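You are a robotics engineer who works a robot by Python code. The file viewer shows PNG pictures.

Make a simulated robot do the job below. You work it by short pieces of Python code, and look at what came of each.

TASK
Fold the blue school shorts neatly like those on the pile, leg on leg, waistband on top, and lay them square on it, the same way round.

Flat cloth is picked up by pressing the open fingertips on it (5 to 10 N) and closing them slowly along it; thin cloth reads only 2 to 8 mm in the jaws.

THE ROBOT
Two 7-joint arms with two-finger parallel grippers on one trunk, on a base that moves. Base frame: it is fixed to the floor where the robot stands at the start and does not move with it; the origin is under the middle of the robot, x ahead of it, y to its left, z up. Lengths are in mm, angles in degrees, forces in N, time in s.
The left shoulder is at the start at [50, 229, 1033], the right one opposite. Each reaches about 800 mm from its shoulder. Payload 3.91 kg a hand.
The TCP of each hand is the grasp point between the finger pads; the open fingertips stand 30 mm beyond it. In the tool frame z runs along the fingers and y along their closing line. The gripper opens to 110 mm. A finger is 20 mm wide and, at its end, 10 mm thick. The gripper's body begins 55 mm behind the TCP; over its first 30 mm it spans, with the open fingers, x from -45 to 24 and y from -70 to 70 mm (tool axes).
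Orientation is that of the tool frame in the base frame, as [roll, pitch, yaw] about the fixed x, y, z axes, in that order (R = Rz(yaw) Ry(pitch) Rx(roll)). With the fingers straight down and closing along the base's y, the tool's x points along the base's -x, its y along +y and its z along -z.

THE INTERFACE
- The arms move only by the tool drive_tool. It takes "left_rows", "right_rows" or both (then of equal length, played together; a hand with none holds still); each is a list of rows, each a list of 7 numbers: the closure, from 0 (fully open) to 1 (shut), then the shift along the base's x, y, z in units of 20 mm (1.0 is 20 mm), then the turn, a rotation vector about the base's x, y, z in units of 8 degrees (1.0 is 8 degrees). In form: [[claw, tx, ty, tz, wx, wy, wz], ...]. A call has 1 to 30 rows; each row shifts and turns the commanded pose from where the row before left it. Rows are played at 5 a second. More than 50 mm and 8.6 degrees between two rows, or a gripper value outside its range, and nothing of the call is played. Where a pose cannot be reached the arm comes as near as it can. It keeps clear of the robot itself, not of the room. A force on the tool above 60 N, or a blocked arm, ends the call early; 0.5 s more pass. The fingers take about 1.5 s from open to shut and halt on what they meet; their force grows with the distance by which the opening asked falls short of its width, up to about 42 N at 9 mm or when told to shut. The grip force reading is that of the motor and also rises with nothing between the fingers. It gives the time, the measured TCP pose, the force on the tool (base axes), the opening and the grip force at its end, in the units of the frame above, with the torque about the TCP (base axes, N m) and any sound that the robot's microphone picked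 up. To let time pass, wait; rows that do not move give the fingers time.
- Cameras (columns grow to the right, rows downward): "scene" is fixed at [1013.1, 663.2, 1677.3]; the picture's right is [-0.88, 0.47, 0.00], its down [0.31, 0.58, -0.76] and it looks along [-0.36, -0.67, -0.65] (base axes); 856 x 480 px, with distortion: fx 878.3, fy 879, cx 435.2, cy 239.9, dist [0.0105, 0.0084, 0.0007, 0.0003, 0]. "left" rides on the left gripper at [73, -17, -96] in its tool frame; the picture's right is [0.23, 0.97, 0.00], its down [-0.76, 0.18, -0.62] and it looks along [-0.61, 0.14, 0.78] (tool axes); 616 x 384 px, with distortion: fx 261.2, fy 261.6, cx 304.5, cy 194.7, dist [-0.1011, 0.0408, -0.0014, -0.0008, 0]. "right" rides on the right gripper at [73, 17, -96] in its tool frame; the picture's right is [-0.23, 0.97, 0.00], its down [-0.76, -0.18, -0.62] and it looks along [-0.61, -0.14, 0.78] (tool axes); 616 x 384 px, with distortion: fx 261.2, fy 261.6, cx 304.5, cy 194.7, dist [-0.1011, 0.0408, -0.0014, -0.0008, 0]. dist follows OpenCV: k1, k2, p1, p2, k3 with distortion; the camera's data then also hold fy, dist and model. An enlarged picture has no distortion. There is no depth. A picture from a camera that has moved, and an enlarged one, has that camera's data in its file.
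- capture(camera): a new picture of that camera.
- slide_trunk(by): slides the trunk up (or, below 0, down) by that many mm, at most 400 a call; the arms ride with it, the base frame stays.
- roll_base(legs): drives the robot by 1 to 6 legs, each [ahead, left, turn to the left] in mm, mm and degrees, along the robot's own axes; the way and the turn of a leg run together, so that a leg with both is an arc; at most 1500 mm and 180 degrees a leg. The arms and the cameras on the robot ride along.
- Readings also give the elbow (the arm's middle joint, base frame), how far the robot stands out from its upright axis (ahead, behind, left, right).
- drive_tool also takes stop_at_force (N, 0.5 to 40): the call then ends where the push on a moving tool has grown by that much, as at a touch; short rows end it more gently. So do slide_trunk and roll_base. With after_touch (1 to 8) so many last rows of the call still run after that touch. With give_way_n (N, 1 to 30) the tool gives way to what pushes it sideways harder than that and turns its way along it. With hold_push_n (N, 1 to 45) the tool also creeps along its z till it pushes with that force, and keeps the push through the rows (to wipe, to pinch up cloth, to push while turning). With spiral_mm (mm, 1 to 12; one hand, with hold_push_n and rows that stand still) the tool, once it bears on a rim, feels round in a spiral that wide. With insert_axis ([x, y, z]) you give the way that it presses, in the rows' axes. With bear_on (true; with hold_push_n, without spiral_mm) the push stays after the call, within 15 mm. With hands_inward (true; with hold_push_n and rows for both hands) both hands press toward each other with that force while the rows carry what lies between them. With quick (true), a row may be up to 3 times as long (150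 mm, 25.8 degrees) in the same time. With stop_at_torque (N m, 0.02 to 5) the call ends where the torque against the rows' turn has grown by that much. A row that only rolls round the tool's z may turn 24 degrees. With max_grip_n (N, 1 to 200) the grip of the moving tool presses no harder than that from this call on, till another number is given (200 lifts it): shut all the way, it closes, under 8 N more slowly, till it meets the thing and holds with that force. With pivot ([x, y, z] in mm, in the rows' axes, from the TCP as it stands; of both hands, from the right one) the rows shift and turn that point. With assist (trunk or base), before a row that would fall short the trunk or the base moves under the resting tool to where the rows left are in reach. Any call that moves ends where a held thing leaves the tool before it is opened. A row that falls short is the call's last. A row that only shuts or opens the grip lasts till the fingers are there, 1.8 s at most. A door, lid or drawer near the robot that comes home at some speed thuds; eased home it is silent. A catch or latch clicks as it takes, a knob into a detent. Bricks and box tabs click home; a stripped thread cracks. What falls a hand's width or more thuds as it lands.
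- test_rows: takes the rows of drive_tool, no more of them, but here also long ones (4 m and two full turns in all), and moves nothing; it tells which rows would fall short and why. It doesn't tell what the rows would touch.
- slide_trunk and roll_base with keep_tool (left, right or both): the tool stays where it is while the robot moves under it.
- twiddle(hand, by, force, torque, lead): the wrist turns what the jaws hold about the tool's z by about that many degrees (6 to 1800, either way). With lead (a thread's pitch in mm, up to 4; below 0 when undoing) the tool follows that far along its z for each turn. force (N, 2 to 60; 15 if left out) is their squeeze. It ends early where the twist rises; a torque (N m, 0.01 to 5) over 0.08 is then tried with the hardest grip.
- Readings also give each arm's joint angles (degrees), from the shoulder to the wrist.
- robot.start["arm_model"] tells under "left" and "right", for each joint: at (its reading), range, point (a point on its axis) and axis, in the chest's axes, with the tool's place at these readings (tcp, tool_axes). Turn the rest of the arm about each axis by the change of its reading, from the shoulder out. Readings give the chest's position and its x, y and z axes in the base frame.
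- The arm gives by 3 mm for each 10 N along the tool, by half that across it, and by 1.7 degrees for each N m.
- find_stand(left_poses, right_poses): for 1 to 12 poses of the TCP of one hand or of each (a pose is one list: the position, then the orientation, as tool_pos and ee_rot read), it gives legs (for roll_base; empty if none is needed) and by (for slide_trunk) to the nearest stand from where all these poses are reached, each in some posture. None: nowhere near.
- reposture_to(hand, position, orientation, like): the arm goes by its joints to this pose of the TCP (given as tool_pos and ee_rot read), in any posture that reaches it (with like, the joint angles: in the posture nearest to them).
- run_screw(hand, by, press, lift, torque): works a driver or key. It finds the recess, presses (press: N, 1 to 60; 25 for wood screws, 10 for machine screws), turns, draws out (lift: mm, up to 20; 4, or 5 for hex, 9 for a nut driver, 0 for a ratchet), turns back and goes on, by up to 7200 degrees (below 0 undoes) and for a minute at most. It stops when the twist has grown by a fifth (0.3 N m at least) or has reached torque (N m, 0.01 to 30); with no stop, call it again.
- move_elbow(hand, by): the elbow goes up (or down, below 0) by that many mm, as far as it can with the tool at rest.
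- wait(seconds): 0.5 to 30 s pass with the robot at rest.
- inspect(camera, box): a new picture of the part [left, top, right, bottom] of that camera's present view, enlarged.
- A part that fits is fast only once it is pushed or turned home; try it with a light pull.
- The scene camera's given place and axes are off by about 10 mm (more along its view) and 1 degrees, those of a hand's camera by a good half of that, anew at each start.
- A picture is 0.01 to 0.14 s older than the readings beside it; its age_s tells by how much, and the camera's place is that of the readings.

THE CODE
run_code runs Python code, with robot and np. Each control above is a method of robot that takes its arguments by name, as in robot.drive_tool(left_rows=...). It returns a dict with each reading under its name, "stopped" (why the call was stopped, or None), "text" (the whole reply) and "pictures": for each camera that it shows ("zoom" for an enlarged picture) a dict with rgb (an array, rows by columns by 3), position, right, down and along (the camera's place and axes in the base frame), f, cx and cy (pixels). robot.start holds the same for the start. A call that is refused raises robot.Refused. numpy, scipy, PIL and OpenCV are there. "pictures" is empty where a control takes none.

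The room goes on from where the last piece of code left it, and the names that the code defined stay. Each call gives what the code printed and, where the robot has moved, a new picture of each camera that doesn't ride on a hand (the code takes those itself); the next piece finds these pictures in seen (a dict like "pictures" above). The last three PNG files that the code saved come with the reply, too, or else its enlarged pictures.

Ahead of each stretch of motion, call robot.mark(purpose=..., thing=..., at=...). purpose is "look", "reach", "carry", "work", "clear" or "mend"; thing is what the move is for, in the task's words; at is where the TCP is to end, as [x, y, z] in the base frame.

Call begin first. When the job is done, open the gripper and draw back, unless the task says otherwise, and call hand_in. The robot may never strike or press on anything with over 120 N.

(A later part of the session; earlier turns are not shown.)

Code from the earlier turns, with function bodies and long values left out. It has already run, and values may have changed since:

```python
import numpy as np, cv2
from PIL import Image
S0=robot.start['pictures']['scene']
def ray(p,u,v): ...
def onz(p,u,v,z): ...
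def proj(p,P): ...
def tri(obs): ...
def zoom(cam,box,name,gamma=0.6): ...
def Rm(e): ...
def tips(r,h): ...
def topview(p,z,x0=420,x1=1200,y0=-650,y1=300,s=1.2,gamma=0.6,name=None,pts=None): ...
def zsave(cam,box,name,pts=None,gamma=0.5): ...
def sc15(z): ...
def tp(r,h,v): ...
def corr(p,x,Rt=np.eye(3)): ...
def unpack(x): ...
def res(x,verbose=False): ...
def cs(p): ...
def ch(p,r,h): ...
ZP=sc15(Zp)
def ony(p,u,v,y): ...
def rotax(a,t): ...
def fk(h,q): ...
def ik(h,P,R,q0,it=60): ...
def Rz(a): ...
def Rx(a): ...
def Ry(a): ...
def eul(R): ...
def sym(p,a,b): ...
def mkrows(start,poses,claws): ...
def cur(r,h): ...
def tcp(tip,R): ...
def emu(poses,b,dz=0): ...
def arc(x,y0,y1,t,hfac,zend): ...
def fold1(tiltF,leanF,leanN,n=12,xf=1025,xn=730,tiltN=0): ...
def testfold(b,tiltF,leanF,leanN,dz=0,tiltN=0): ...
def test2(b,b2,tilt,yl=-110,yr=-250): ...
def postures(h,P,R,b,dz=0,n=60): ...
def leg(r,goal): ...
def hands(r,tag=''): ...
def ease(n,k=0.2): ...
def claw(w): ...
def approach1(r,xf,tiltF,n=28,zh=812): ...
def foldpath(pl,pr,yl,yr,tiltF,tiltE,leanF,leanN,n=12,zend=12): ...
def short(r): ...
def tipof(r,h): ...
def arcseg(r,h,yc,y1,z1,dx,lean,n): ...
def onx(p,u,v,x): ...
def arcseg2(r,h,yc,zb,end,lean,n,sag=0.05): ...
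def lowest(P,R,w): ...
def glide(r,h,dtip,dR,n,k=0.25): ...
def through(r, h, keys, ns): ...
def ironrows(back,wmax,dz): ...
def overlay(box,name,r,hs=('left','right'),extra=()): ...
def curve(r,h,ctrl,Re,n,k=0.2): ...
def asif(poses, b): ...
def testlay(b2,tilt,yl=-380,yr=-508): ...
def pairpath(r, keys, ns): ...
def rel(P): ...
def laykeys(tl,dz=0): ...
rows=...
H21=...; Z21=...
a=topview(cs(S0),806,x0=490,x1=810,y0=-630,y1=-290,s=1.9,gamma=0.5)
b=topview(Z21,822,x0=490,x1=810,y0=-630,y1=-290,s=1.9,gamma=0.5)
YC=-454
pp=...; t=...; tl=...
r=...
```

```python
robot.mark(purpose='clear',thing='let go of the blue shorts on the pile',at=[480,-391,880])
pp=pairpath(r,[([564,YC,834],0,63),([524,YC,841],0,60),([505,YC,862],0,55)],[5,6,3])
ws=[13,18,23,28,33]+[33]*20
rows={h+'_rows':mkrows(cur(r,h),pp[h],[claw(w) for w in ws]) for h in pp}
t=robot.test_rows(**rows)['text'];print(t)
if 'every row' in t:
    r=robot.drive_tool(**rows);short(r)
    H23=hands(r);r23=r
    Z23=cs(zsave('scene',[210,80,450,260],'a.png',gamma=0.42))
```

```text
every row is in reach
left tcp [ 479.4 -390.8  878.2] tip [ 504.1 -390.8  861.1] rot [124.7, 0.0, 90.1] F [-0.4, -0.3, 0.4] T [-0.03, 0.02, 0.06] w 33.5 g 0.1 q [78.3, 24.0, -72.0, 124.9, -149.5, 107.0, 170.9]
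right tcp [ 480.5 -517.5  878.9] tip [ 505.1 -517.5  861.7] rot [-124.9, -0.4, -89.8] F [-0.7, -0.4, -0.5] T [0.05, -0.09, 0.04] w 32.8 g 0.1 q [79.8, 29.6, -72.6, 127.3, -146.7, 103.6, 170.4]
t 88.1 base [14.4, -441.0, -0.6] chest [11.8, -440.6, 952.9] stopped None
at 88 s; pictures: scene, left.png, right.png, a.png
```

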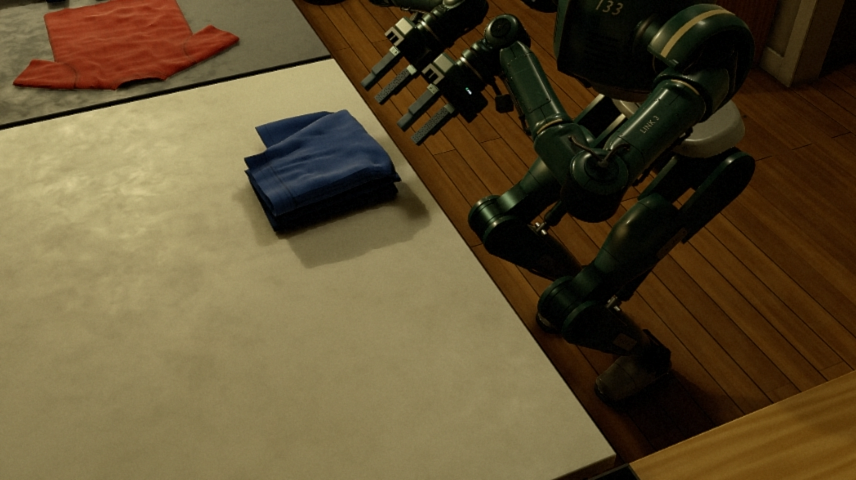

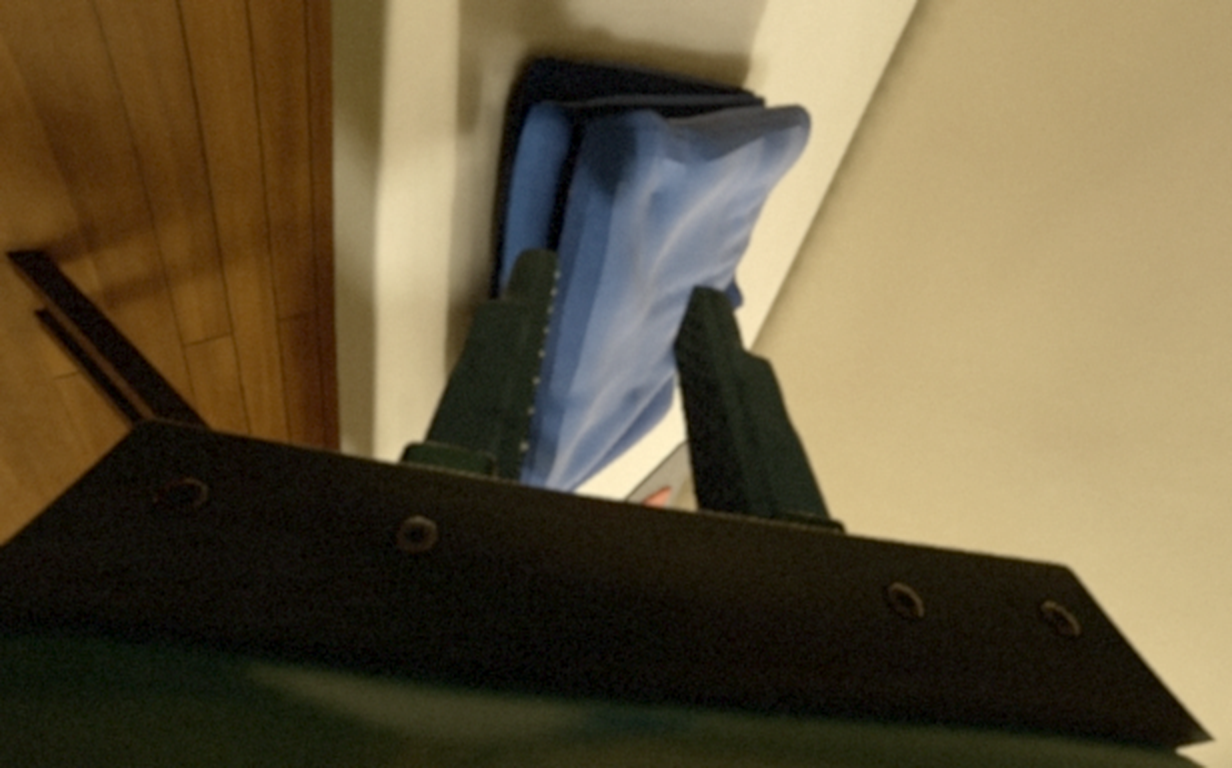

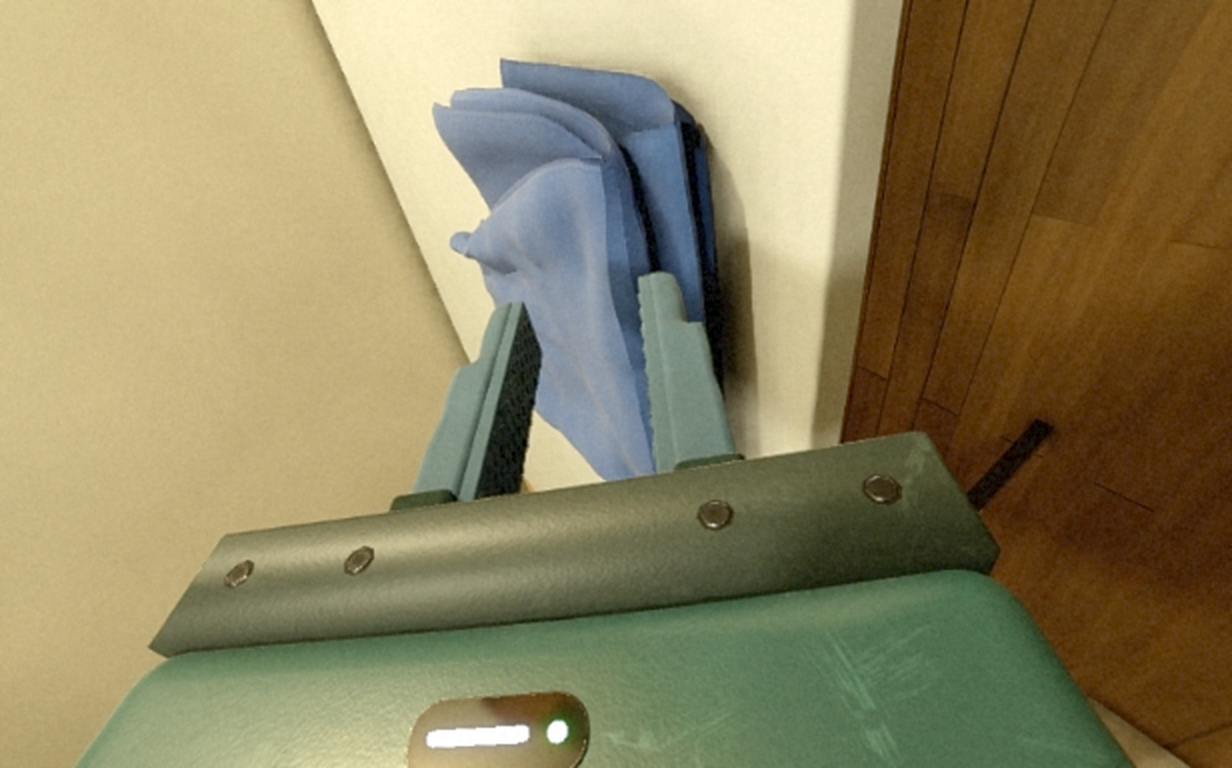

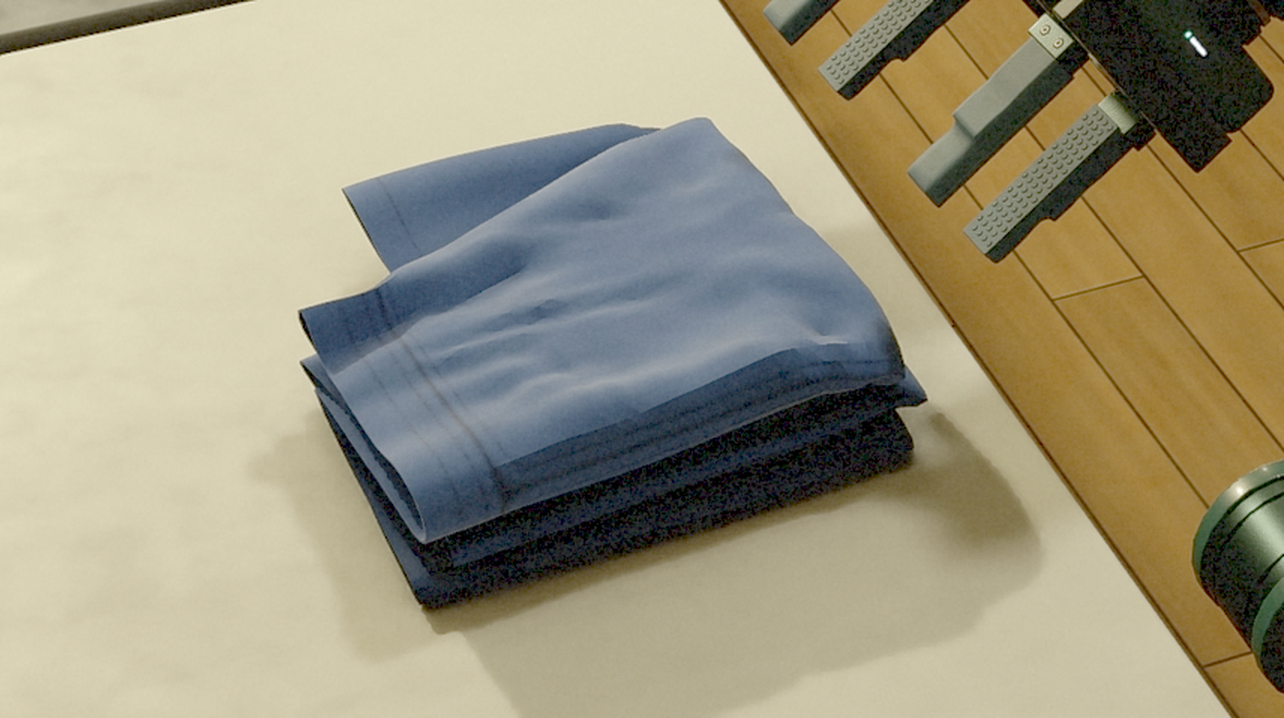

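```python
Z24=cs(zsave('scene',[235,100,415,245],'a.png',gamma=0.33))
print('our hem corner',tri([(Z23,343,189),(H23['right'],434/2,104/2)]))
print('our waist corner',tri([(Z23,301,311),(H23['right'],452/2,242/2)]))
print('our waist fold',tri([(Z23,422,520),(H23['left'],800/2,108/2)]))
print('our fold side',tri([(Z23,706,118),(H23['right'],600/2,158/2)]))
print('our fold centre',tri([(Z23,902,375),(H23['left'],590/2,120/2)]))
print('pile fold centre now',tri([(Z23,927,401),(H23['left'],535/2,106/2)]),onz(Z23,927,401,801).round(),'before',onz(cs(ZP),1052,390,801).round())
print('pile low corner now',onz(Z23,424,607,782).round(),'before',onz(cs(ZP),357,668,782).round())
a=topview(cs(ZP) if False else cs(S0),802,x0=490,x1=810,y0=-630,y1=-290,s=1.9,gamma=0.5)
b=topview(Z24,819,x0=490,x1=810,y0=-630,y1=-290,s=1.9,gamma=0.5)
Image.fromarray(np.hstack([np.array(a),np.array(b)])).save('top.png')
ZR=zsave('right',[190,10,400,260],'b.png',gamma=0.6)
```

```text
our hem corner (array([ 696.1, -564.6,  825.8]), [0.8, 0.8])
our waist corner (array([ 742.9, -477. ,  835.3]), [0.1, 0.1])
our waist fold (array([ 741.2, -353.1,  821.2]), [2.0, 2.0])
our fold side (array([ 539.2, -548.1,  824. ]), [2.2, 2.2])
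our fold centre (array([ 538.6, -357.8,  814.9]), [2.5, 2.5])
pile fold centre now (array([ 529. , -357.1,  799.7]), [3.6, 3.6]) [ 530. -351.  801.] before [ 533. -352.  801.]
pile low corner now [ 746. -347.  782.] before [ 748. -351.  782.]
at 88 s; pictures: a.png, top.png, b.png
```

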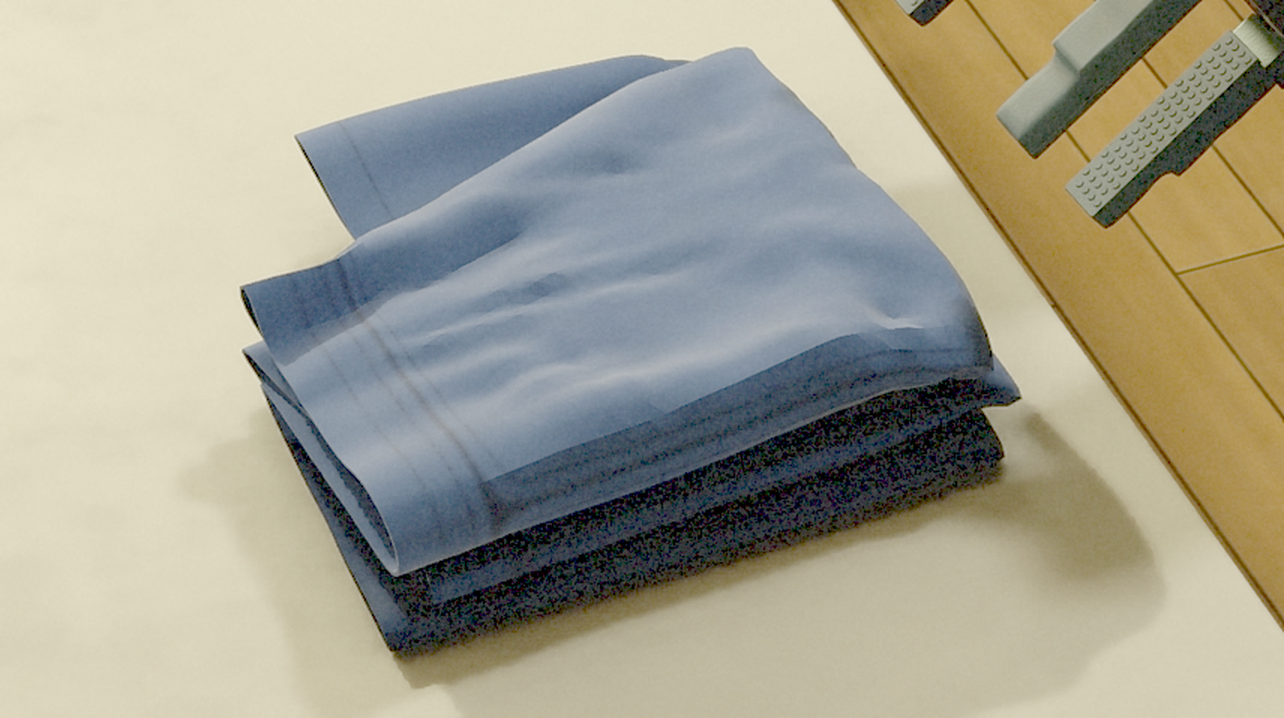

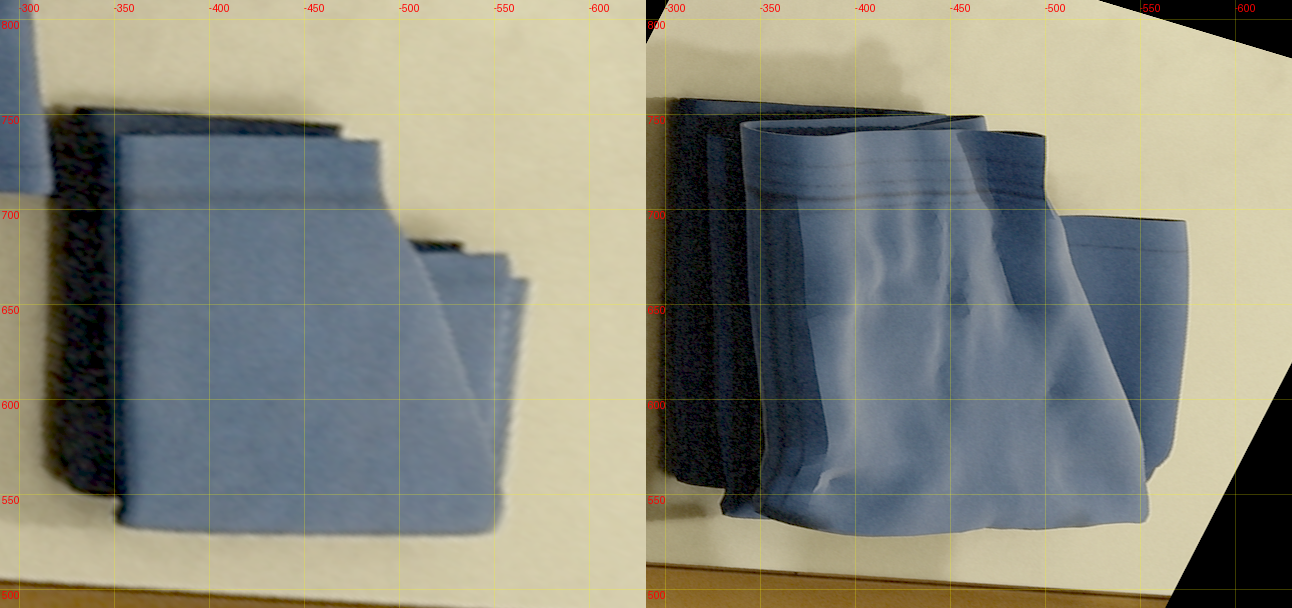

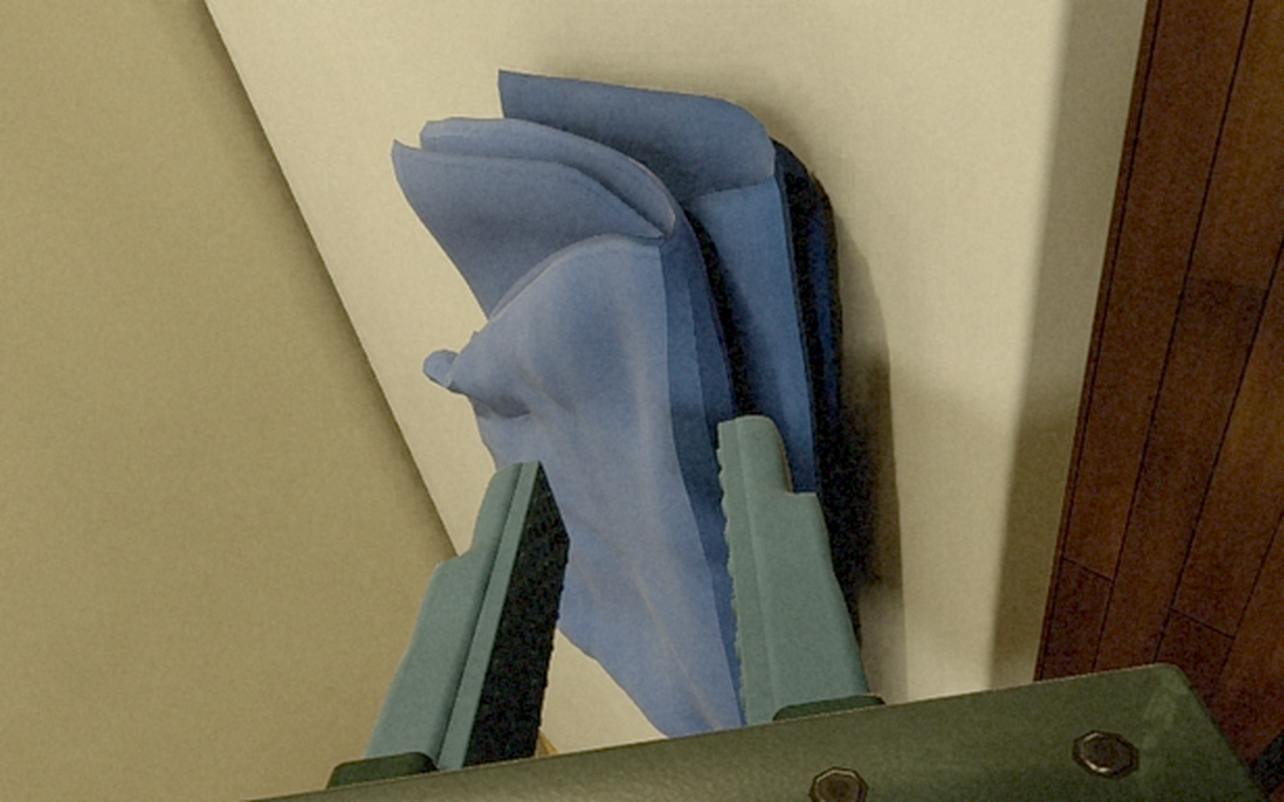

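```python
n=9
L=glide(r,'left',[-15,35,125],Ry(25),n);Rr=glide(r,'right',[-15,-35,125],Ry(25),n)
cl=[claw(w) for w in np.linspace(36,110,n)]
rows=dict(left_rows=mkrows(cur(r,'left'),L,cl),right_rows=mkrows(cur(r,'right'),Rr,cl))
t=robot.test_rows(**rows)['text'];print(t)
if 'every row' in t:
    robot.mark(purpose='clear',thing='hands away from the pile',at=[float(v) for v in L[-1][0]])
    r=robot.drive_tool(**rows);short(r)
    Z25=cs(zsave('scene',[235,100,415,245],'a.png',gamma=0.4))
```

```text
every row is in reach
left tcp [ 474.5 -355.4 1012.2] tip [ 489.5 -355.3  986.2] rot [149.9, -0.2, 90.1] F [-0.5, 0.0, 0.2] T [-0.04, -0.05, 0.01] w 110.0 g 0.0 q [105.3, 25.9, -65.1, 102.2, -99.9, 110.6, 161.8]
right tcp [ 475.3 -551.9 1013. ] tip [ 490.3 -552.   987. ] rot [-150.0, -0.3, -90.0] F [-0.3, -0.4, -0.6] T [0.05, -0.07, 0.01] w 109.8 g 0.1 q [107.2, 30.6, -67.4, 103.6, -97.4, 108.0, 159.3]
t 90.4 base [14.4, -441.0, -0.6] chest [11.8, -440.4, 951.6] stopped None
at 90 s; pictures: scene, a.png
```

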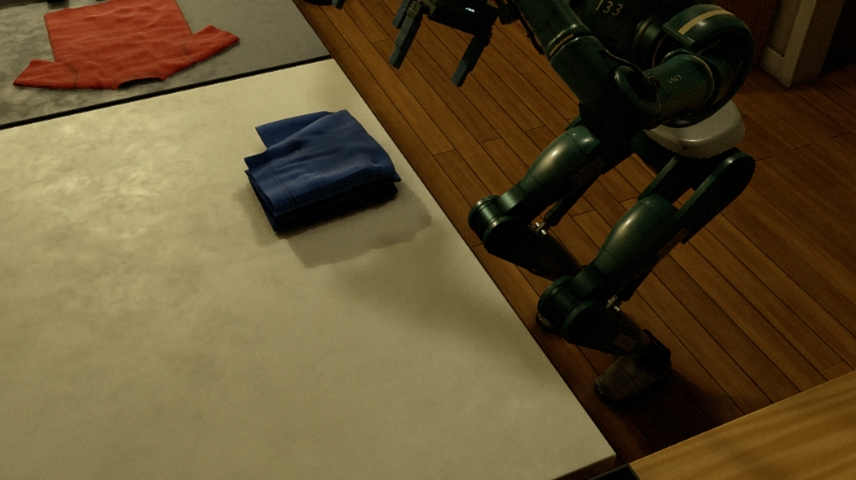

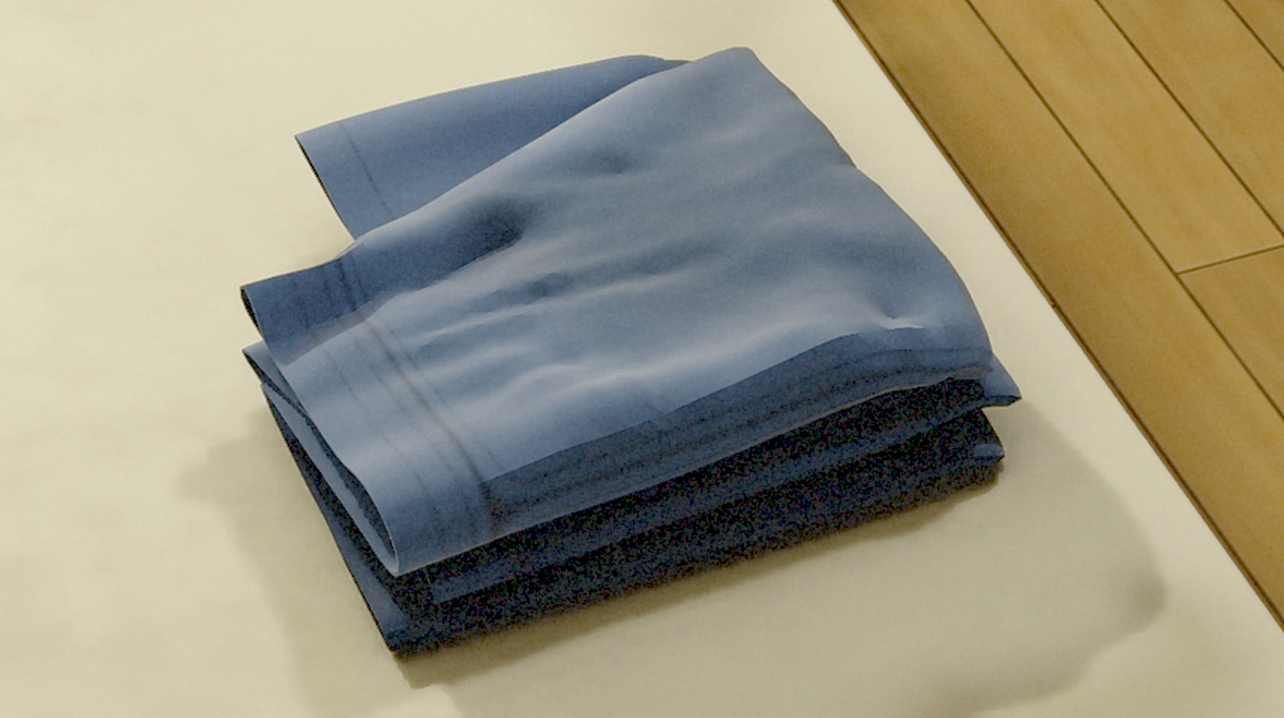

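Request:
hand_in()

```text
Handed in.
```

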